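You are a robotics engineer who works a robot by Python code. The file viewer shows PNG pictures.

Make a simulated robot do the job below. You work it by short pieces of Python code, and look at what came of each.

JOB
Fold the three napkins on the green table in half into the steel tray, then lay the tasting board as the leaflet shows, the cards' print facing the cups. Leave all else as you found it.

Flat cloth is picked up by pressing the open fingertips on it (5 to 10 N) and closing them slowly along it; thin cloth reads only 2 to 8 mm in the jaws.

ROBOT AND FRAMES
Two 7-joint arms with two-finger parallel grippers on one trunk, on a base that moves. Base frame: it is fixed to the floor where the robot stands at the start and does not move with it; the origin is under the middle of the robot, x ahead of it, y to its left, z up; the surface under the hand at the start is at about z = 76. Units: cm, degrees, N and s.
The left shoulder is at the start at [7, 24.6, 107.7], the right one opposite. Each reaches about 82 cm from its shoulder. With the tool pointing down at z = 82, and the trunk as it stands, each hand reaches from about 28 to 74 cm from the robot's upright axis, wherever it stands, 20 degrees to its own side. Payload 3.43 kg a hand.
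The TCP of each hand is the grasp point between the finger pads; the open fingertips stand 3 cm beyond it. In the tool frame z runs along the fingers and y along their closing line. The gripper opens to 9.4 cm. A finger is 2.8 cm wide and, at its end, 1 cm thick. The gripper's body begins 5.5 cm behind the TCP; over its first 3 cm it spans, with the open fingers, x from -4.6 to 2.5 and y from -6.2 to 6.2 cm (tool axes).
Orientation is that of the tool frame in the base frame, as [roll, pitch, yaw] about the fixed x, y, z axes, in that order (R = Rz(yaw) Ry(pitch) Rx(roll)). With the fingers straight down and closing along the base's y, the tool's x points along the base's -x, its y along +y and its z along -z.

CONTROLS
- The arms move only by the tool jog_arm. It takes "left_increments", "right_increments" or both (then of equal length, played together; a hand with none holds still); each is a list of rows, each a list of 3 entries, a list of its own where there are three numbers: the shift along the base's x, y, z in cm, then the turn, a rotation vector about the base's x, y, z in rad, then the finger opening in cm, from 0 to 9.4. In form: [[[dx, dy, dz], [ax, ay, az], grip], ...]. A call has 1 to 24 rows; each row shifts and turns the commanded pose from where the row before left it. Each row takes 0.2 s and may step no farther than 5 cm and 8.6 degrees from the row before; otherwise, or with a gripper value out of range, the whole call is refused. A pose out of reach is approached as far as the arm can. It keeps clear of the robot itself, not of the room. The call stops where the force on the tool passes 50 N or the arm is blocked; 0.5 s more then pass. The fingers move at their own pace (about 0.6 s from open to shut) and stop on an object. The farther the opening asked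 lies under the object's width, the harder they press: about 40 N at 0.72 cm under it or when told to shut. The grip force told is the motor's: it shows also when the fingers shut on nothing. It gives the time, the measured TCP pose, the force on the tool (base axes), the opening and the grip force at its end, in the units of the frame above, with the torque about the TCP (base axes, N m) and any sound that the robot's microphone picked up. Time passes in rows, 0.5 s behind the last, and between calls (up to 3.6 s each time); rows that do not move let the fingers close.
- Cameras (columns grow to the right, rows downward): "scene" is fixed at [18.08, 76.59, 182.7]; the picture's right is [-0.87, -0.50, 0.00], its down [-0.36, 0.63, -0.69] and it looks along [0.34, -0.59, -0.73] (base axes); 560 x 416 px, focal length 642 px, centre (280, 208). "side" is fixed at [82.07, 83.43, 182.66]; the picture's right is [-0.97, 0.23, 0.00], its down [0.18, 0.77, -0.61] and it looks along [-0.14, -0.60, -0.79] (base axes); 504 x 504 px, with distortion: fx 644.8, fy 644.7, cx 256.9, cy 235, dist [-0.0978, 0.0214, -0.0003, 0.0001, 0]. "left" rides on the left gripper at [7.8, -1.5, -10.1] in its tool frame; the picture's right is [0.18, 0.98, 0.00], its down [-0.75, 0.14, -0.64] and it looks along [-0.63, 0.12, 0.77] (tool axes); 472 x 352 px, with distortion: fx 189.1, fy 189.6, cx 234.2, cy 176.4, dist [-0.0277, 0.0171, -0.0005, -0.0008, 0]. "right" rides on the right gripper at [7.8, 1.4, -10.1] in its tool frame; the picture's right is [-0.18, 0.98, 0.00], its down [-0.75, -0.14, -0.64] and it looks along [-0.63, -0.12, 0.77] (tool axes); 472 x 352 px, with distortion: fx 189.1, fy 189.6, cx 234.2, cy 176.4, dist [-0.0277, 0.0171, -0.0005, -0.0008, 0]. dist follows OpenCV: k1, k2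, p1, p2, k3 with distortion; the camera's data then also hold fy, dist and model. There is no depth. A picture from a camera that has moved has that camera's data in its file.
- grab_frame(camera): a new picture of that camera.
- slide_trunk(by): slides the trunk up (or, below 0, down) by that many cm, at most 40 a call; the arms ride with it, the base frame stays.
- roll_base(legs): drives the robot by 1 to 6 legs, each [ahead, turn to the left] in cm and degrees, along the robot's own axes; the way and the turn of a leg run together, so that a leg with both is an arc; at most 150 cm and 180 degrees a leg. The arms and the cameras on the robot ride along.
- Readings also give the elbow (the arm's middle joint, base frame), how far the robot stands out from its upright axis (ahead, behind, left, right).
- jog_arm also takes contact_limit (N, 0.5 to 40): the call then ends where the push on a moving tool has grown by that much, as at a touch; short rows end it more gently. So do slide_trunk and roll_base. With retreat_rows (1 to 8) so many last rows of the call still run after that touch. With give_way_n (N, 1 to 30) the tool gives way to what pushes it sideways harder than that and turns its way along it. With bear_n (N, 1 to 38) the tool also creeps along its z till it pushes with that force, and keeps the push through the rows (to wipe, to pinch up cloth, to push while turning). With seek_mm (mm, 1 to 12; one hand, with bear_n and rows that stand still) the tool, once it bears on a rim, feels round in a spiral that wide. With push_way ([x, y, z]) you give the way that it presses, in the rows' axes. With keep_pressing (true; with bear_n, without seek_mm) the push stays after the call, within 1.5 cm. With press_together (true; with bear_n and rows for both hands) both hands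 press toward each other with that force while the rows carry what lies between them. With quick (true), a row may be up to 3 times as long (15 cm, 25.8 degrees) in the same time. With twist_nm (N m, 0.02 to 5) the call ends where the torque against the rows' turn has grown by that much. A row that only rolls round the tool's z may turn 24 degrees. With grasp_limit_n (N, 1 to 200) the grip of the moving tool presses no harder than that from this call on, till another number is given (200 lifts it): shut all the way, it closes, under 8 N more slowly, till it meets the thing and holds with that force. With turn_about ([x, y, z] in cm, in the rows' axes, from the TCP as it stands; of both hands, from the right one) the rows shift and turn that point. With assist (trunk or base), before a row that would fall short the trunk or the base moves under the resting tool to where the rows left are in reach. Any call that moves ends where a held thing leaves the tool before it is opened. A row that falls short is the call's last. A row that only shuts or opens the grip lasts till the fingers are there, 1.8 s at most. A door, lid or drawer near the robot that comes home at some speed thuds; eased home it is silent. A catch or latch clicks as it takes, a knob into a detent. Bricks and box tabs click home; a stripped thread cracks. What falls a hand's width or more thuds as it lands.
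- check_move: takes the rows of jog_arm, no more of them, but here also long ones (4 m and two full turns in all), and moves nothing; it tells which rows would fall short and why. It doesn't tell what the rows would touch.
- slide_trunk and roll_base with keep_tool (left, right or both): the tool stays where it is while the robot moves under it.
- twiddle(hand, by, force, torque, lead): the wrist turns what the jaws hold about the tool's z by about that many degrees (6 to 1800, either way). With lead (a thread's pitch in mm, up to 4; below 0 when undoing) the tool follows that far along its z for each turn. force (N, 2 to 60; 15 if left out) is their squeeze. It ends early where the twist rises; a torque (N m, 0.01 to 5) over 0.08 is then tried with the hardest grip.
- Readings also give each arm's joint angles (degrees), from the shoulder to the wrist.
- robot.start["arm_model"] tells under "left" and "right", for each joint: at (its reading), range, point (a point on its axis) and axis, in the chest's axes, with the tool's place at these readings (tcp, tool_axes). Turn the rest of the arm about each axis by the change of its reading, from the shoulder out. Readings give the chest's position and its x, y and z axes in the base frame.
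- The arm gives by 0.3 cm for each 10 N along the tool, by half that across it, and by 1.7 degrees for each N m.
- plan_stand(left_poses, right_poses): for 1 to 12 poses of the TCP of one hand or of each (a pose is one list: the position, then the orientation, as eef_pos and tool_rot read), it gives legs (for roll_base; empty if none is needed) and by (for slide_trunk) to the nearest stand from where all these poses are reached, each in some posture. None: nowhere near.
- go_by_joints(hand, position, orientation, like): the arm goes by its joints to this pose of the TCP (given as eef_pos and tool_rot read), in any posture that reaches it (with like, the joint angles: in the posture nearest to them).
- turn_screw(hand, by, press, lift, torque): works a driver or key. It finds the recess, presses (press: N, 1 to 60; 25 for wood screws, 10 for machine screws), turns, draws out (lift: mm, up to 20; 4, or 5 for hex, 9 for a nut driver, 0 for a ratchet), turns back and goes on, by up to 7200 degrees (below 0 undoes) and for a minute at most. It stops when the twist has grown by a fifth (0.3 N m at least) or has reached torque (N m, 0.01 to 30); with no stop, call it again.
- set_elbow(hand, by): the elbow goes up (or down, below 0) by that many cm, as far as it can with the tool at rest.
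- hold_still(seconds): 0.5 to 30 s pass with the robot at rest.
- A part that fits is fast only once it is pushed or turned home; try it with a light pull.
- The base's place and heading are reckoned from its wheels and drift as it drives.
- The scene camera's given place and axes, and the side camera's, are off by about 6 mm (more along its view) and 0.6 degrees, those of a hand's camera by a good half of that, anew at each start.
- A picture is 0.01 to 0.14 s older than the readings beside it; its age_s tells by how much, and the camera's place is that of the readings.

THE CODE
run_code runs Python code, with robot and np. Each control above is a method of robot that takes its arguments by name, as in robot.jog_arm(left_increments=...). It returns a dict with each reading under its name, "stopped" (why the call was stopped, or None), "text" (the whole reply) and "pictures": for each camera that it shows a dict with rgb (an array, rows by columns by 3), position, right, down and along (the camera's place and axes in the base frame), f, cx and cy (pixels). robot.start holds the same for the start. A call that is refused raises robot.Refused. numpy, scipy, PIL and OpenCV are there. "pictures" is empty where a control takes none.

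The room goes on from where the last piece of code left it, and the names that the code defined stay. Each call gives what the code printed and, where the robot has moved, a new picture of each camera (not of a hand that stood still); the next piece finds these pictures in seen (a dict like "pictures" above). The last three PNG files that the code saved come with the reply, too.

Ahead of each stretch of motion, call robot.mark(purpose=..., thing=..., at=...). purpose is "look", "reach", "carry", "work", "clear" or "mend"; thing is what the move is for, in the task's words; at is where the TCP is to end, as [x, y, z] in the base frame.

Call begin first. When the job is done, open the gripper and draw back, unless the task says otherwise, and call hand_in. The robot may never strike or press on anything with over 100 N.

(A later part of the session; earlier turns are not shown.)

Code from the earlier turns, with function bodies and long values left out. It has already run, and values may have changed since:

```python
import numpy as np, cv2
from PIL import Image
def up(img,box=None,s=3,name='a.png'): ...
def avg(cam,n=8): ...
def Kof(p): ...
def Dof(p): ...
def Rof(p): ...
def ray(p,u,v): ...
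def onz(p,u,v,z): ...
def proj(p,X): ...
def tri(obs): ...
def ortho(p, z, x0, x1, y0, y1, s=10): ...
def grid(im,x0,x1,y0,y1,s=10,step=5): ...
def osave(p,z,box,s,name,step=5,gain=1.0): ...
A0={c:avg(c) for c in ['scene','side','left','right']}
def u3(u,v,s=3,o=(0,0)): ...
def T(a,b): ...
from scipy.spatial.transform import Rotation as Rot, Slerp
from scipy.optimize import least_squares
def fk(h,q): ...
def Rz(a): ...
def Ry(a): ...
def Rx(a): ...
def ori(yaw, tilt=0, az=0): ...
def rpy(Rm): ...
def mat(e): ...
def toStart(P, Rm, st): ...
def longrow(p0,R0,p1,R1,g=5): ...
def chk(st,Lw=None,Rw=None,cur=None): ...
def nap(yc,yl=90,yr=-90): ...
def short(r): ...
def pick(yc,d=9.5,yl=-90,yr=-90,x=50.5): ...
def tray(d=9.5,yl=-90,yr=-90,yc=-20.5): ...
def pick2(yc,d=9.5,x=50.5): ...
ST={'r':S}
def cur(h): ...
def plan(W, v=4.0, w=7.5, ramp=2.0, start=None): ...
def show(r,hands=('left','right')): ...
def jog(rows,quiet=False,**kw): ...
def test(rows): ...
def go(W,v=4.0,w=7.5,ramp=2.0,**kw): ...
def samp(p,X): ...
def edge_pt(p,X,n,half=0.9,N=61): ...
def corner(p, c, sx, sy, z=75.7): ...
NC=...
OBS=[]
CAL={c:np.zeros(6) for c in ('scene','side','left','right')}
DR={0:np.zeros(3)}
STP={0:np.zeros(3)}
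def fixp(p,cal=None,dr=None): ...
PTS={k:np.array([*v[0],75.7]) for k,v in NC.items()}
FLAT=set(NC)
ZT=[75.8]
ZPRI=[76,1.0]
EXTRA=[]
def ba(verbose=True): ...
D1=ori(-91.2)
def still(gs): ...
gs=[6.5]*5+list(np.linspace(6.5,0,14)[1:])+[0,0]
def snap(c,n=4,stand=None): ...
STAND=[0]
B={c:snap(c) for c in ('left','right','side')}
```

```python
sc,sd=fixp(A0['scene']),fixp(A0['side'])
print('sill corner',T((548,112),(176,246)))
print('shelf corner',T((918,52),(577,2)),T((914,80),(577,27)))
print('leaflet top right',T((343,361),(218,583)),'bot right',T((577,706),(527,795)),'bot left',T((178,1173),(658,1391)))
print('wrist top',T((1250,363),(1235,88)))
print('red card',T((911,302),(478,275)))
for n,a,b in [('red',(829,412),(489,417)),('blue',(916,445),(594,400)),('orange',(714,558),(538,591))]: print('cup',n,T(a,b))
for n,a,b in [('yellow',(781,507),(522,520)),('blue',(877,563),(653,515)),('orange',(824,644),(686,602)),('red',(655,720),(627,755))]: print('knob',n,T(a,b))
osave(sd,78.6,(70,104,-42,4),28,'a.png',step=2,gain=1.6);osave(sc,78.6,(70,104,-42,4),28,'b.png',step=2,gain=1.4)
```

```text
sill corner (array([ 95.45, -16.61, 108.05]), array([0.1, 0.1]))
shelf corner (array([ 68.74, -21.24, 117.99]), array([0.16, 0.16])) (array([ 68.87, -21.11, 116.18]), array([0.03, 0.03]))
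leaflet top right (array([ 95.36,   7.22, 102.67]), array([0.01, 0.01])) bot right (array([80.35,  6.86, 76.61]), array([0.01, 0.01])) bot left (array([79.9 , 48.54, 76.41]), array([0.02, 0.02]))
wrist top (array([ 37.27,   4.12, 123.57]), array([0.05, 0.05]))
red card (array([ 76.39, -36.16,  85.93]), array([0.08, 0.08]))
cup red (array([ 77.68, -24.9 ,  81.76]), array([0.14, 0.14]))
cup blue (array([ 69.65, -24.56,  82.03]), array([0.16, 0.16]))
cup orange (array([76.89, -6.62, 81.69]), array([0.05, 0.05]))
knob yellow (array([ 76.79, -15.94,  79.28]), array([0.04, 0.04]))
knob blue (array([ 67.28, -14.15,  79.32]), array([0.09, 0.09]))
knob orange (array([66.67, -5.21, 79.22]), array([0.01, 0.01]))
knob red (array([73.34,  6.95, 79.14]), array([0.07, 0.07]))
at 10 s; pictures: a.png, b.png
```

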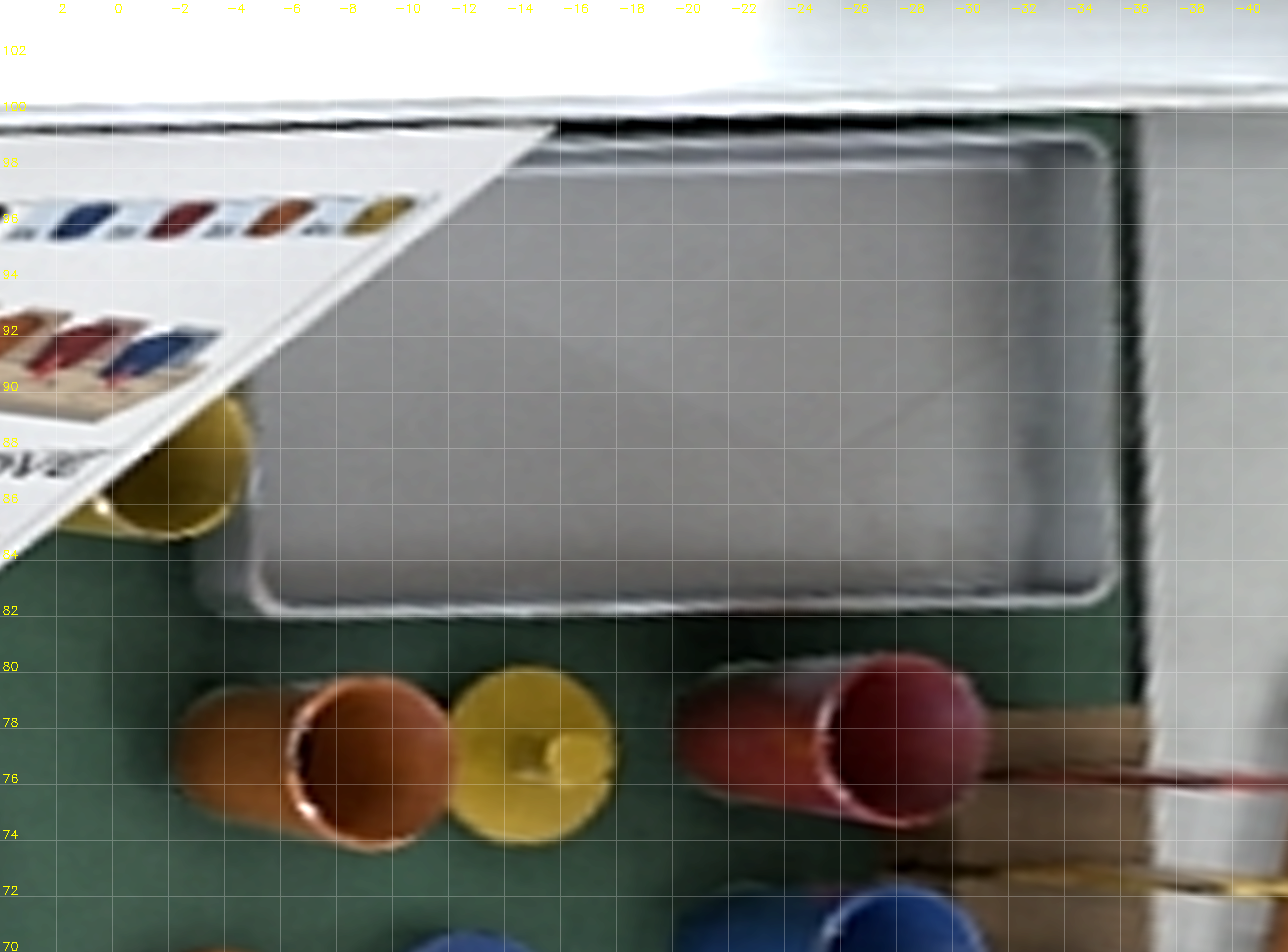

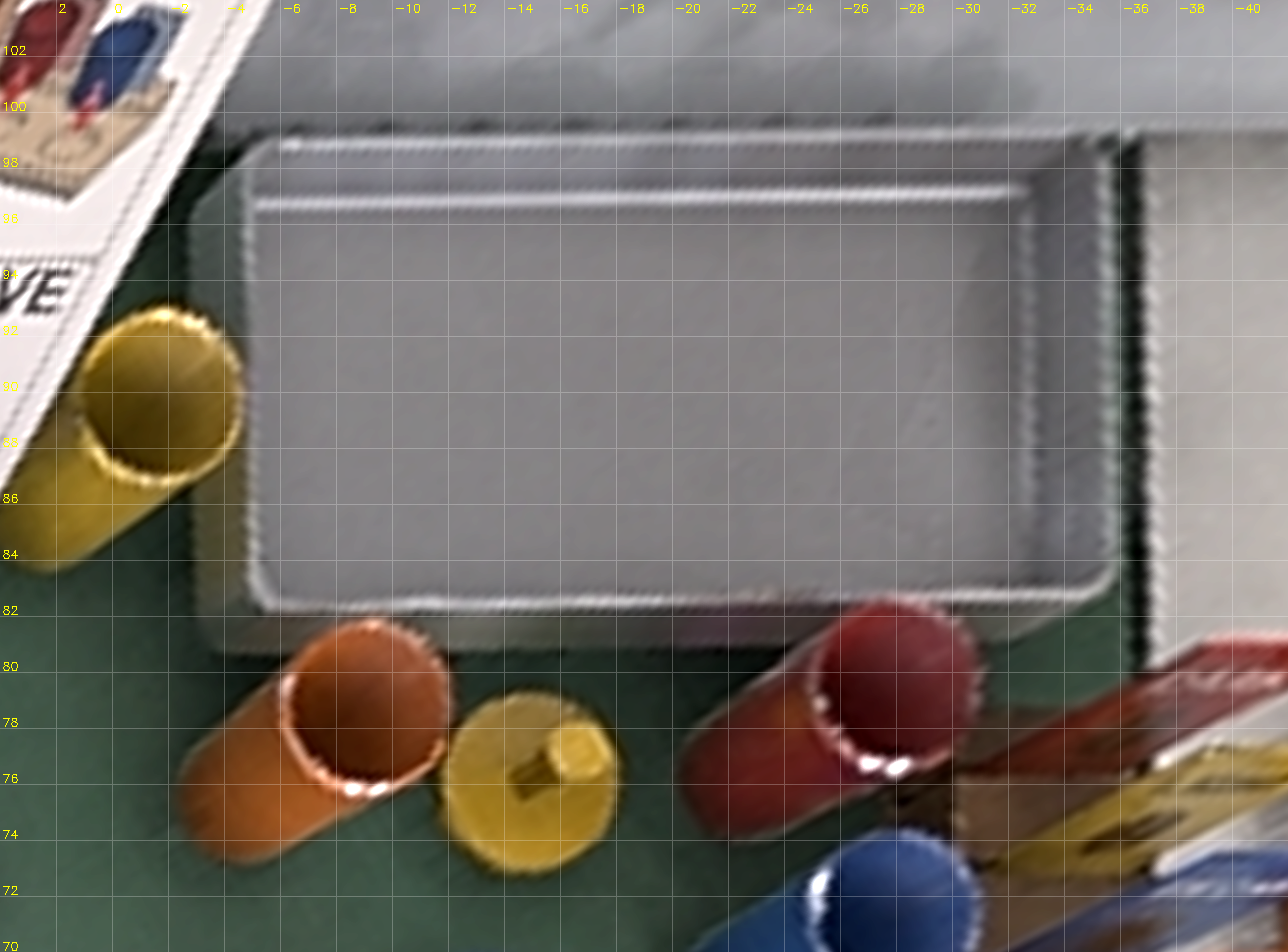

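```python
robot.mark(purpose='carry',thing='pink napkin',at=[55,14.5,97.5])
r=go({'left':[([50.1,14.43,86],ori(-91.2,3),0),([55,14.43,97.5],ori(-91.2,35),0)],'right':[([49.75,-4.45,86],ori(-91.2,3),0),([54.65,-4.45,97.5],ori(-91.2,35),0)]},v=2.2,w=5)
B={c:snap(c) for c in ('left','right','side','scene')}
up(B['side']['rgb'],(200,80,420,300),5,'a.png');up(B['scene']['rgb'],(200,100,420,320),5,'b.png')
```

```text
left [55.15, 14.51, 97.19] [-145.0, 0.5, -91.3] F [-0.7, -1.1, -0.4] w 0.18 40.5 elb [26.1, 41.4, 121.7]
right [54.82, -4.45, 97.19] [-145.5, 0.6, -90.9] F [-0.4, 0.4, -0.1] w 0.18 39.9 elb [30.6, -33.8, 122.0]
left joints allow a turn about the tool's z of: [140.0, -270.0] | right joints allow a turn about the tool's z of: [200.0, -190.0] | robot x, y, heading: [-0.07, -0.29, -0.1] chest z 107.57 t 12.7
at 14 s; pictures: scene, right, left, side, a.png, b.png
```

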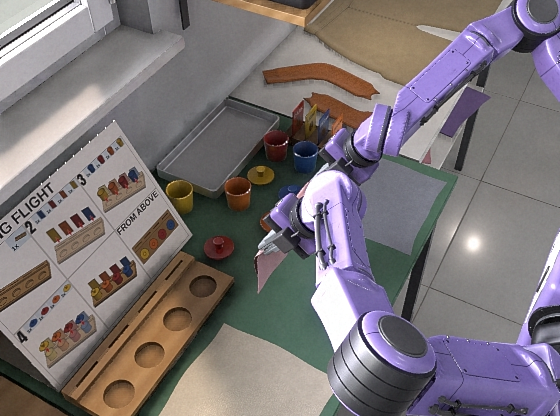

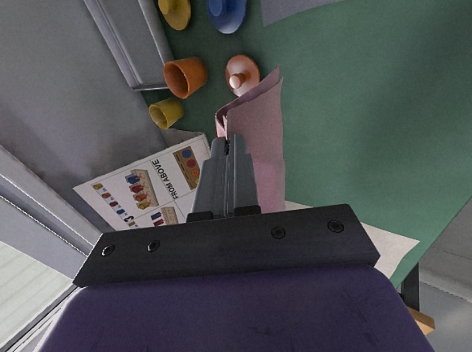

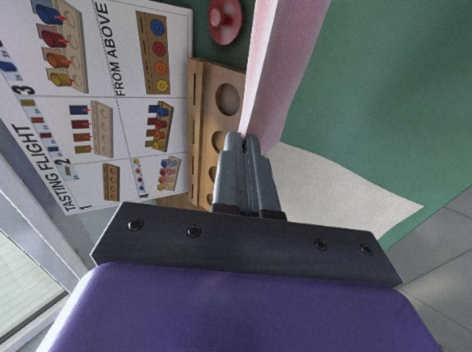

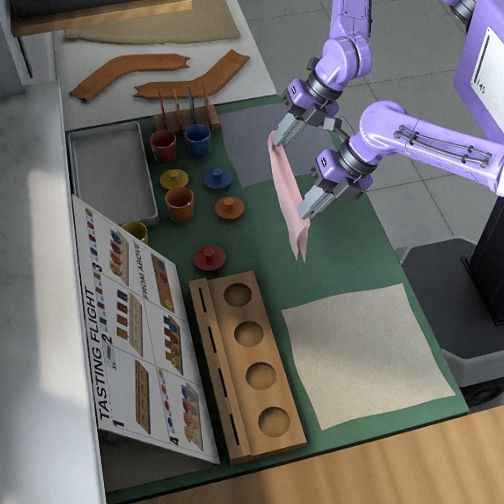

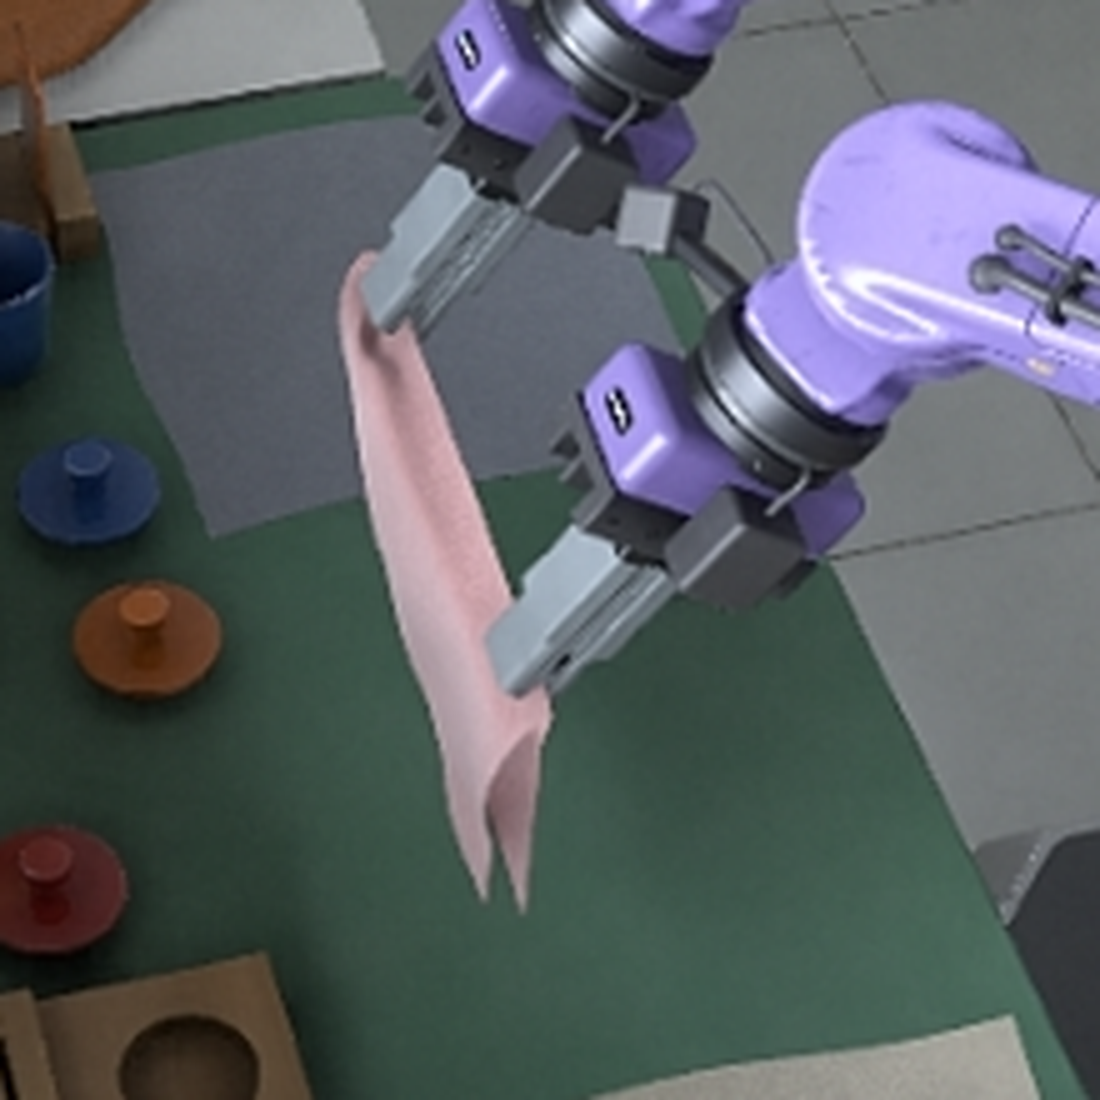

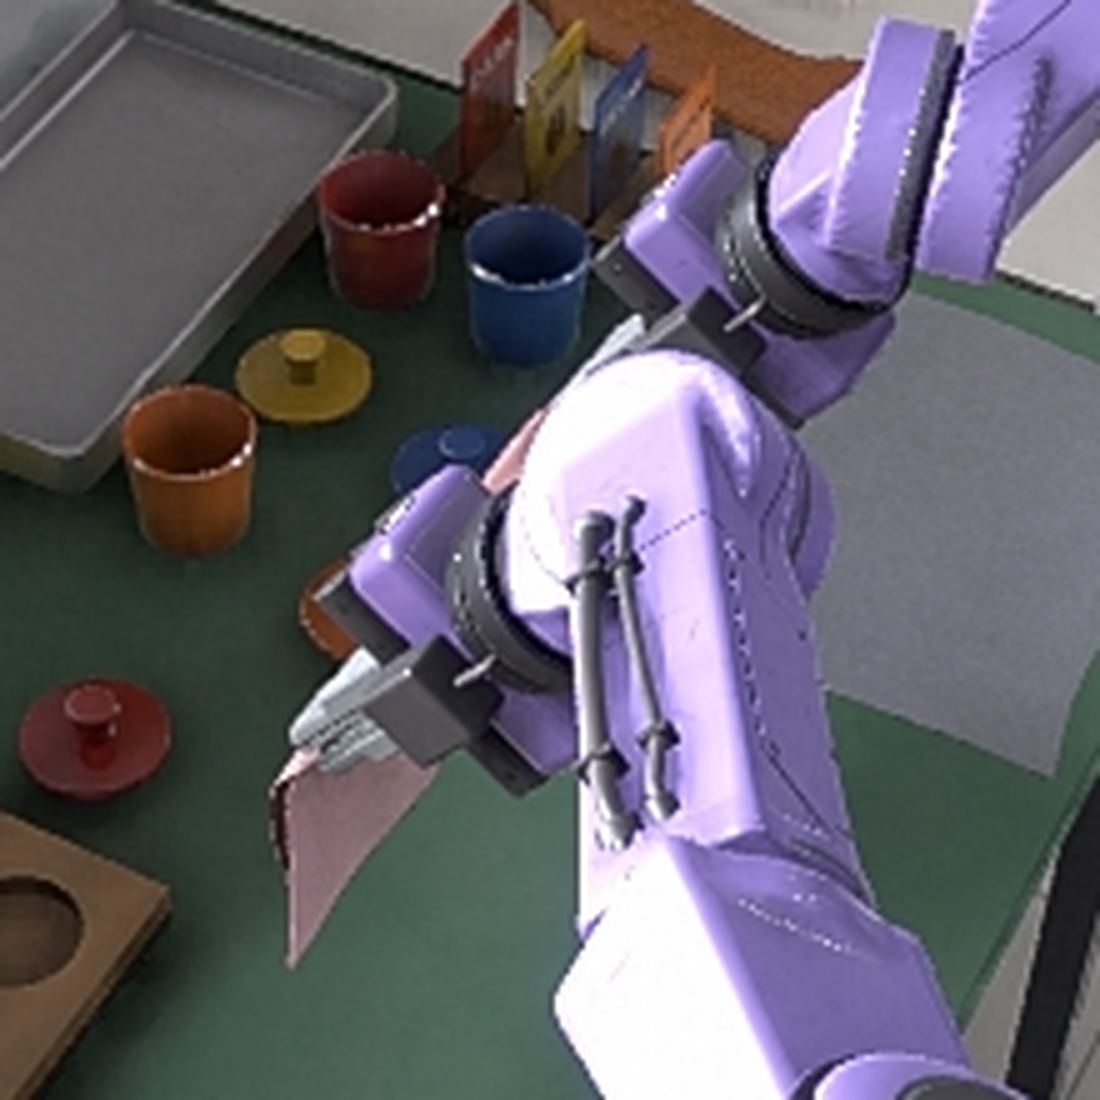

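```python
sc1,sd1=fixp(B['scene']),fixp(B['side'])
print(tri([(sd1,*u3(521,912,5,(200,80))),(sc1,*u3(293,968,5,(200,100)))]))
robot.mark(purpose='carry',thing='pink napkin',at=[78,0,97])
r=robot.roll_base(legs=[[21.5,-12]]);ST['r']=r;show(r)
STAND[0]=1;STP[1]=np.array(r['robot x, y, heading'],float);DR[1]=np.zeros(3)
B={c:snap(c) for c in ('left','right','side','scene')}
up(B['side']['rgb'],(0,0,360,320),4,'a.png');up(B['scene']['rgb'],(100,0,460,320),4,'b.png')
```

```text
(array([56.83, 17.6 , 84.42]), [0.010429079234794763, 0.01042907923478598])
left [78.37, 0.14, 97.12] [-145.1, 0.6, -103.5] F [-1.0, -2.2, -0.3] w 0.18 39.6 elb [55.7, 32.7, 121.7]
right [73.95, -18.29, 97.05] [-145.6, 0.6, -103.2] F [-0.2, -0.4, 0.3] w 0.18 39.6 elb [43.9, -41.8, 122.0]
robot x, y, heading: [21.5, -1.94, -12.3] chest z 107.57 t 16.1
at 19 s; pictures: scene, right, left, side, a.png, b.png
```

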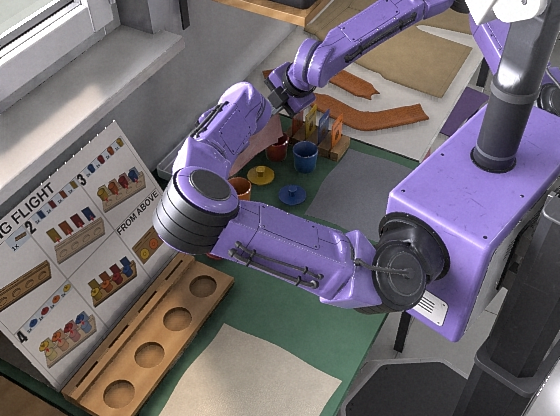

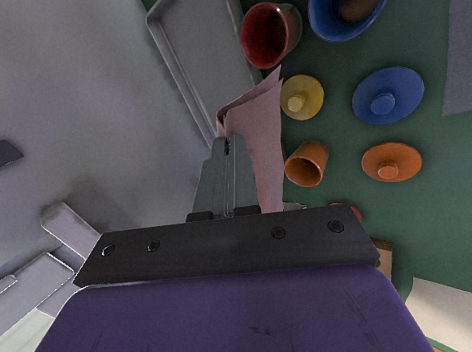

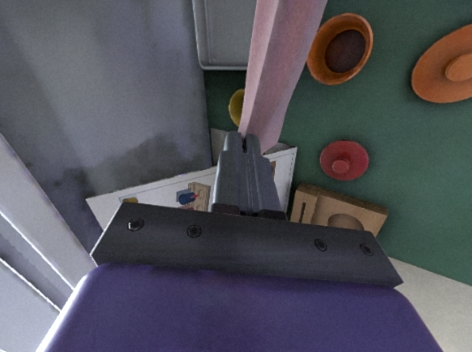

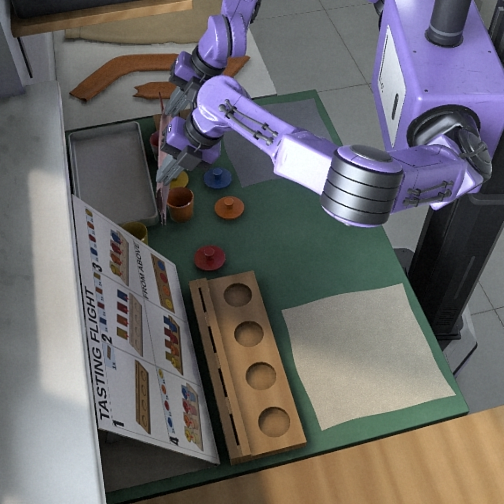

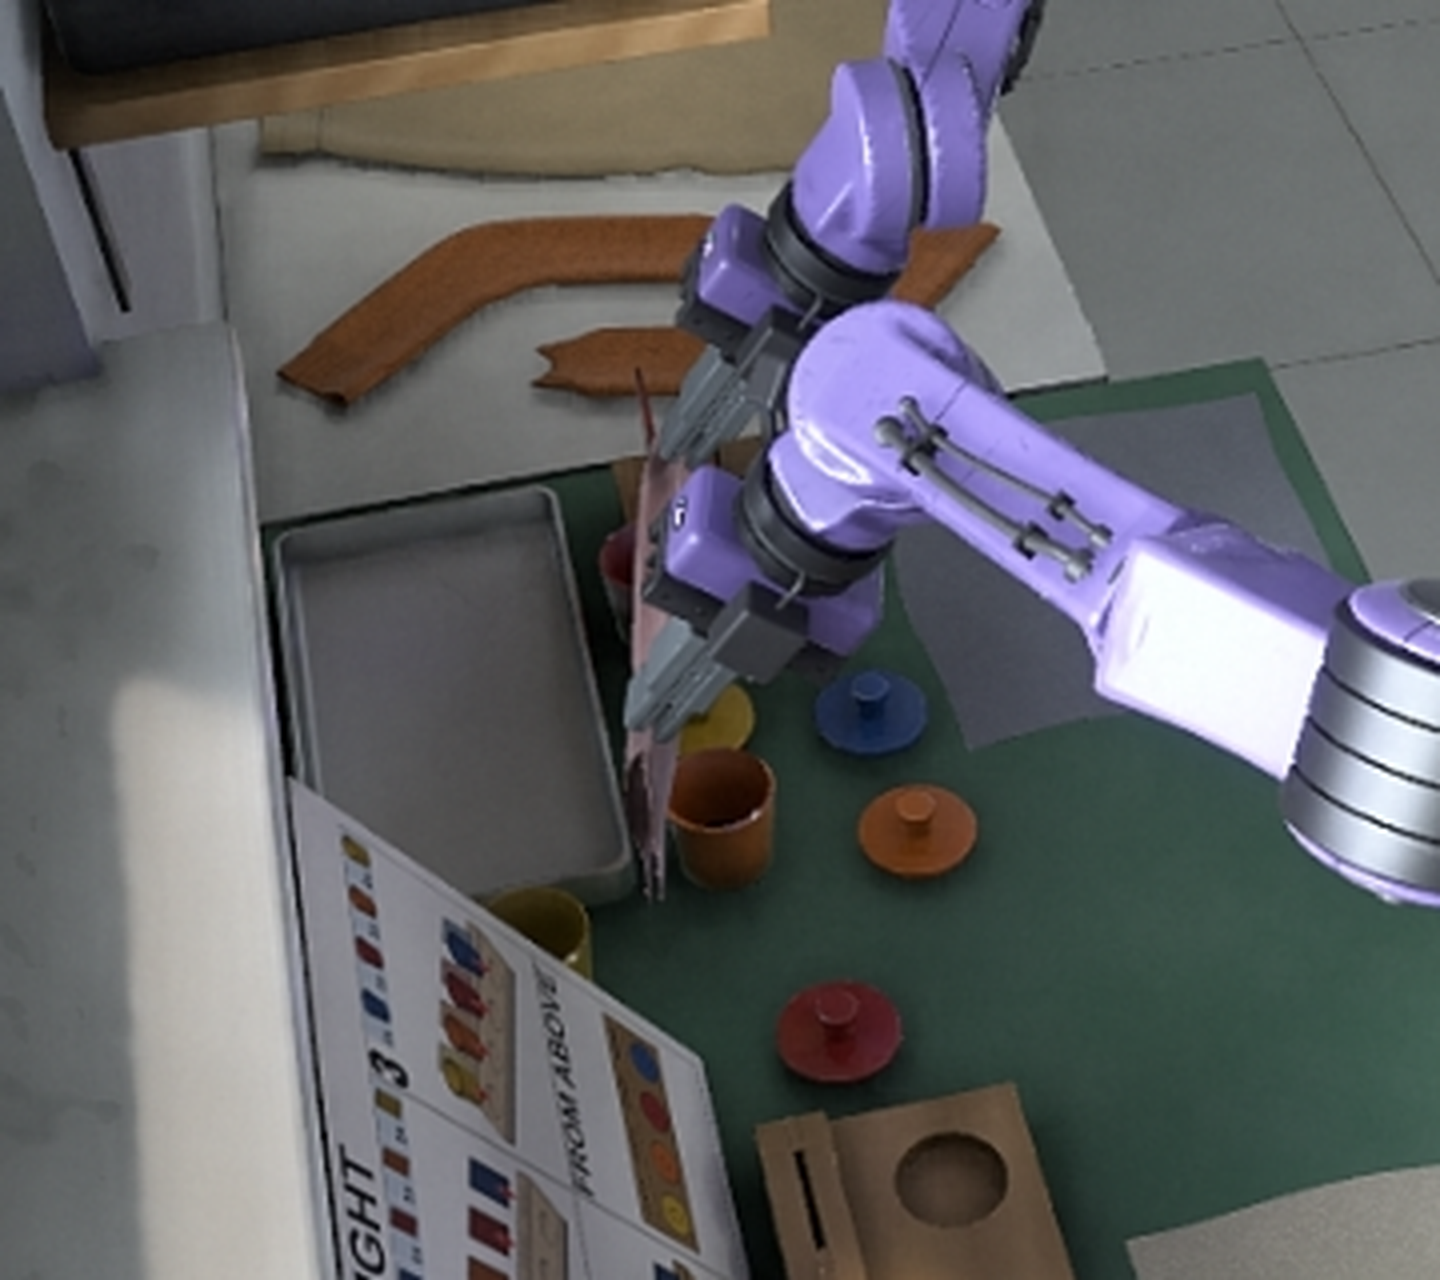

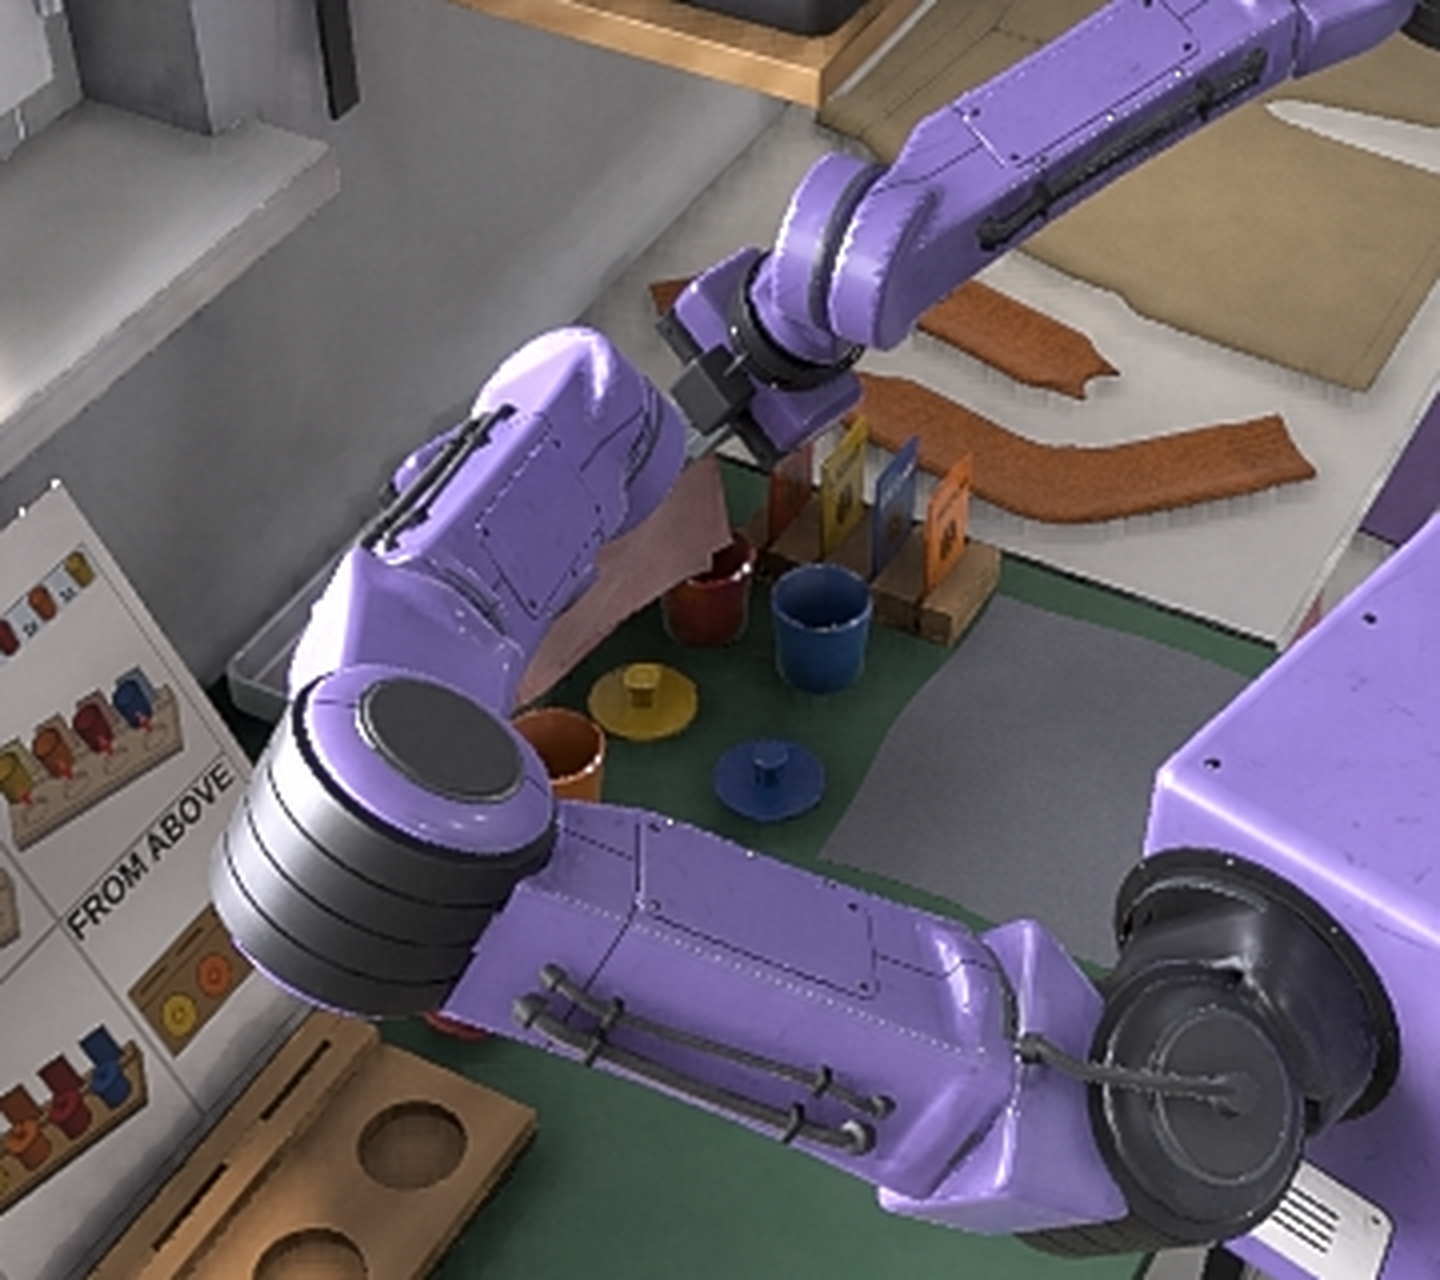

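```python
KN={'ky':(76.79,-15.94,79.25),'kb':(67.28,-14.15,79.25),'ko':(66.67,-5.21,79.22),'kr':(73.34,6.95,79.2),'bFL':PTS['bFL'],'cr':(77.68,-24.9,81.8),'cb':(69.65,-24.56,81.9),'co':(76.89,-6.62,81.8)}
def over(p,pts,name,box=None,s=3,gain=1.0,lines=()):
    box=box or (0,0,p['rgb'].shape[1],p['rgb'].shape[0])
    im=Image.fromarray(np.clip(p['rgb']*float(gain),0,255).astype(np.uint8)).crop(box);im=np.array(im.resize((im.width*s,im.height*s),Image.BICUBIC))
    f=lambda X:(proj(p,X)-np.array(box[:2])+.5)*s-.5
    for k,X in pts.items():
        if (np.array(X)-p['position'])@p['along']<1: continue
        u=f(X)[0]
        if np.abs(u).max()>5000: continue
        u=tuple(int(round(a)) for a in u);cv2.drawMarker(im,u,(0,255,255),cv2.MARKER_CROSS,10,1);cv2.putText(im,k,(u[0]+6,u[1]-6),0,0.45,(0,255,255),1)
    for Ls in lines:
        cv2.polylines(im,[np.round(f(Ls)*16).astype(np.int32)],False,(0,255,0),1,cv2.LINE_AA,4)
    if name: Image.fromarray(im).save(name)
    return im
over(fixp(B['right']),KN,'a.png',gain=1.5);over(fixp(B['left']),KN,'b.png',gain=1.3)
def two(x,y,z,tilt,hd=0.7,g=0,d=9.45):
    n=Rz(hd)@np.array([0,d,0]);Rm=ori(-90+hd,tilt,hd)
    return (np.array([x,y,z])+n,Rm,g),(np.array([x,y,z])-n,Rm,g)
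def W2(ws): return {'left':[w[0] for w in ws],'right':[w[1] for w in ws]}
Wc=W2([two(82,-10.5,95.6,51,-8),two(90,-17,93.8,48,-2),two(94.7,-20.2,91.3,42,0.7)])
print(test(plan(Wc,v=2,w=5)))
```

```text
every row is in reach
at 19 s; pictures: scene, side, a.png, b.png
```

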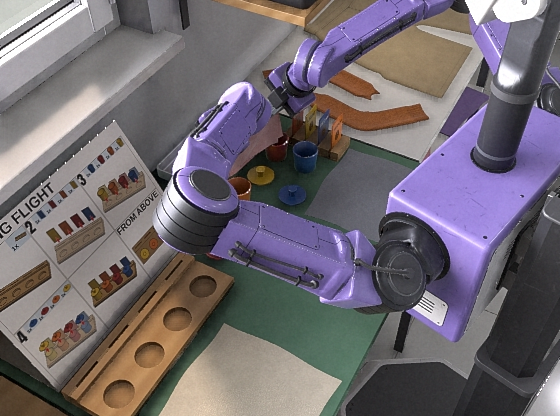

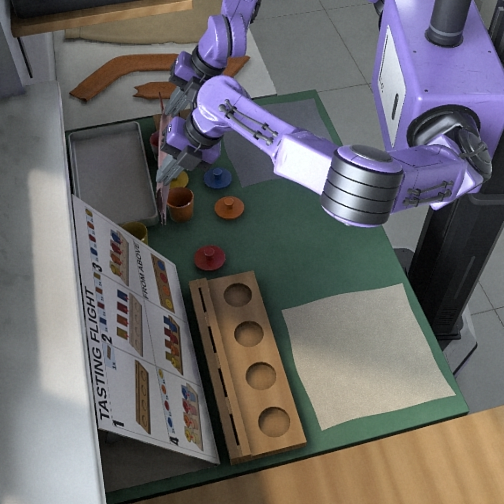

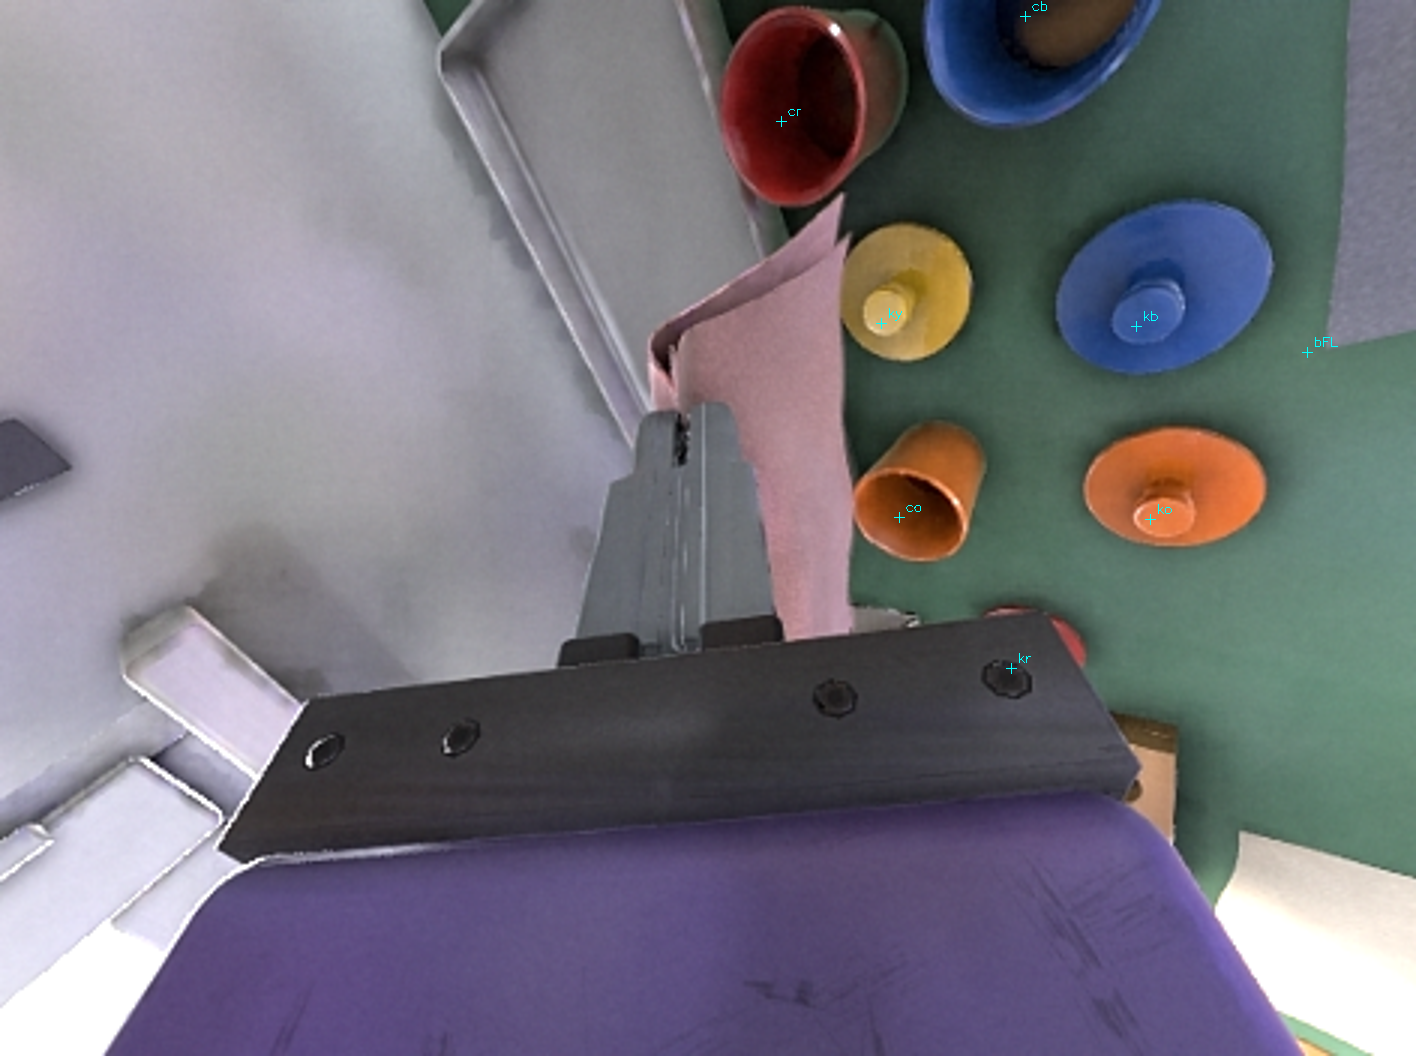

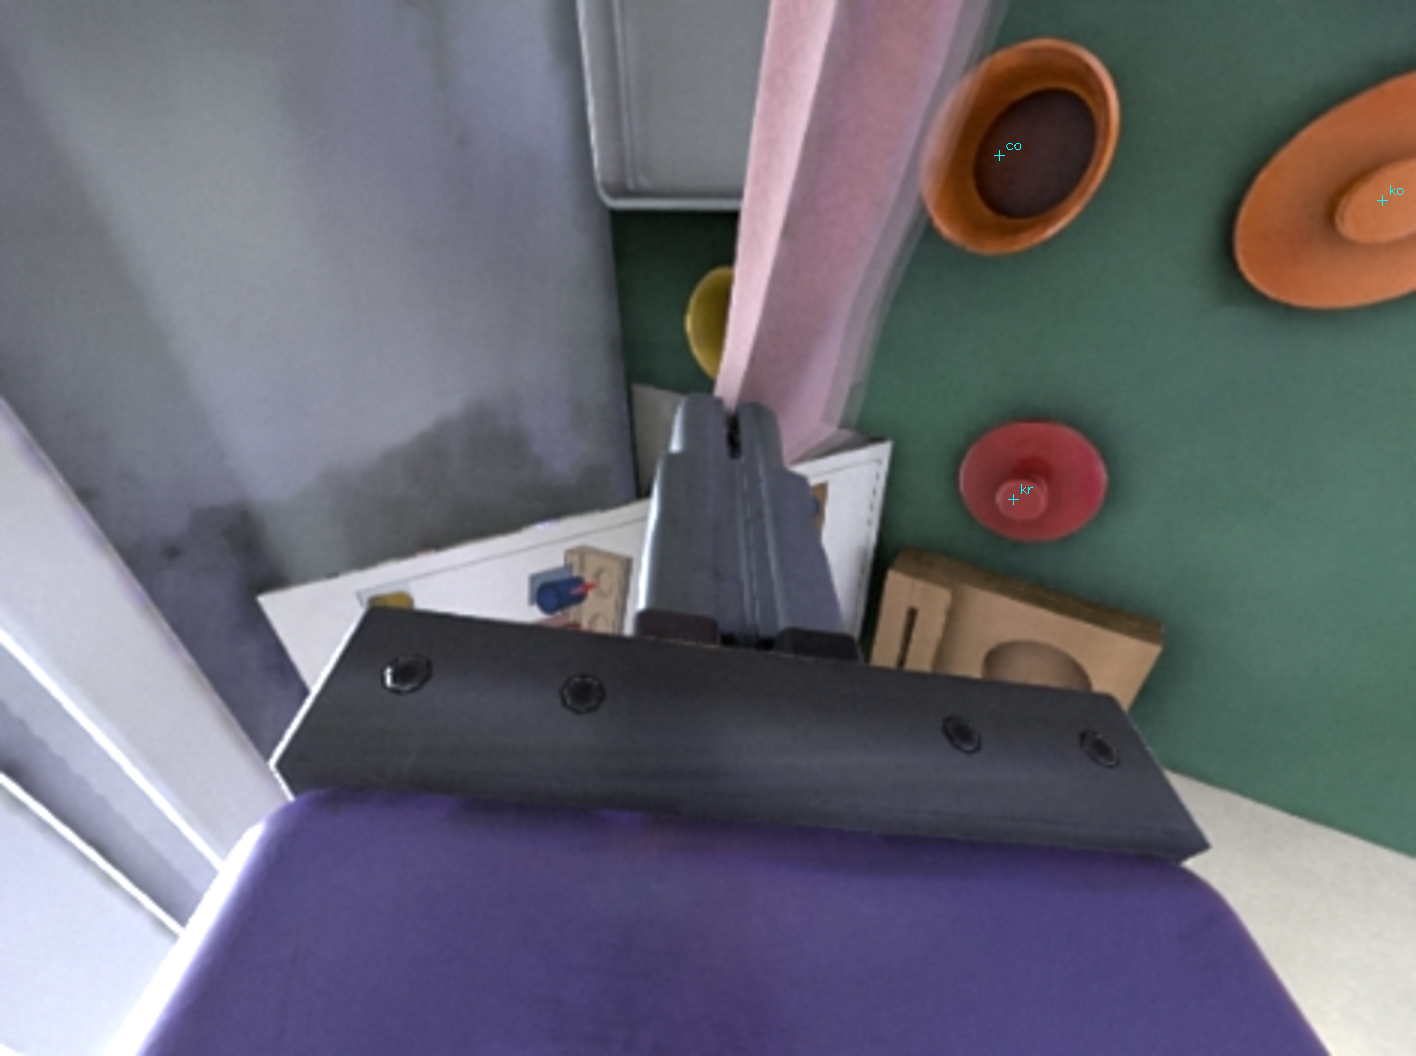

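```python
def add(p,k,u,v,s=0.5,sc_=3,o=(0,0),X=None):
    OBS.append((p,k,np.array(u3(u,v,sc_,o)),s))
    if k not in PTS: PTS[k]=np.array(X if X is not None else KN[k],float)
for k,a,b in [('ky',(781,507),(522,520)),('kb',(877,563),(653,515)),('ko',(824,644),(686,602)),('kr',(655,720),(627,755))]:
    add(A0['scene'],k,*a);add(A0['side'],k,*b)
add(A0['scene'],'lTR',343,361,X=(95.36,7.22,102.67));add(A0['side'],'lTR',218,583)
add(A0['scene'],'lBR',577,706,X=(80.35,6.86,76.6));add(A0['side'],'lBR',527,795)
add(A0['scene'],'lBL',178,1173,X=(79.9,48.5,76.4));add(A0['side'],'lBL',658,1391)
for k,a in [('ky',(884,312)),('kb',(1148,313)),('ko',(1164,518)),('bFL',(1329,347)),('cFR',(1240,831))]: add(B['right'],k,*a,s=0.6)
for k,a in [('kr',(1022,499)),('lBR',(892,440)),('lTR',(258,597))]: add(B['left'],k,*a,s=0.6)
ZPRI[:]=[76.15,0.15]
ba()
def odo(P,Rm=None):
    d=DR[STAND[0]];c=np.r_[STP[STAND[0]][:2],0];Q=Rz(-d[2]);p=c+Q@(np.array(P,float)-c-[d[0],d[1],0])
    return p if Rm is None else (p,Q@Rm)
def room(P,Rm=None):
    d=DR[STAND[0]];c=np.r_[STP[STAND[0]][:2],0];Q=Rz(d[2]);p=c+Q@(np.array(P,float)-c)+[d[0],d[1],0]
    return p if Rm is None else (p,Q@Rm)
def OW(W): return {h:[(*odo(a[0],a[1]),a[2]) for a in ws] for h,ws in W.items()}
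print(odo([95,-20,80]))
robot.mark(purpose='carry',thing='pink napkin',at=[94.7,-10.8,91.3])
r=go(OW(W2([two(82.3,-10.5,95.6,51,-8),two(90,-17,93.8,48,-2),two(94.7,-20.2,91.3,42,0.7)])),v=1.8,w=5,ramp=3)
B={c:snap(c,2) for c in ('left','right','side','scene')}
up(B['side']['rgb'],(0,40,240,260),5,'a.png');up(B['scene']['rgb'],(120,20,360,240),5,'b.png')
```

```text
rms 0.42072437153027825 zt 76.17370062260916
scene [ 0.11  0.02  0.68 -0.13  0.03  0.33]
side [ 0.27 -0.1  -1.16  0.08  0.06  0.18]
left [-0.34  0.04 -0.06 -0.08  0.01 -0.17]
right [ 0.33 -0.12 -0.12  0.39 -0.08 -0.12]
{0: array([0., 0., 0.]), 1: array([ 0.35,  0.18, -0.  ])}
[ 94.66 -20.18  80.  ]
left [94.14, -10.88, 91.39] [-138.0, -0.1, -89.4] F [-1.0, -1.4, -0.3] w 0.18 40.1 elb [61.3, 14.7, 113.4]
right [94.3, -29.75, 91.39] [-137.9, 0.0, -89.4] F [-0.4, 0.4, 0.2] w 0.18 40.4 elb [49.6, -38.8, 110.8]
left joints allow a turn about the tool's z of: [140.0, -250.0] | right joints allow a turn about the tool's z of: [280.0, -120.0] | robot x, y, heading: [21.48, -1.93, -12.3] chest z 107.49 t 22.3
at 23 s; pictures: scene, right, left, side, a.png, b.png
```

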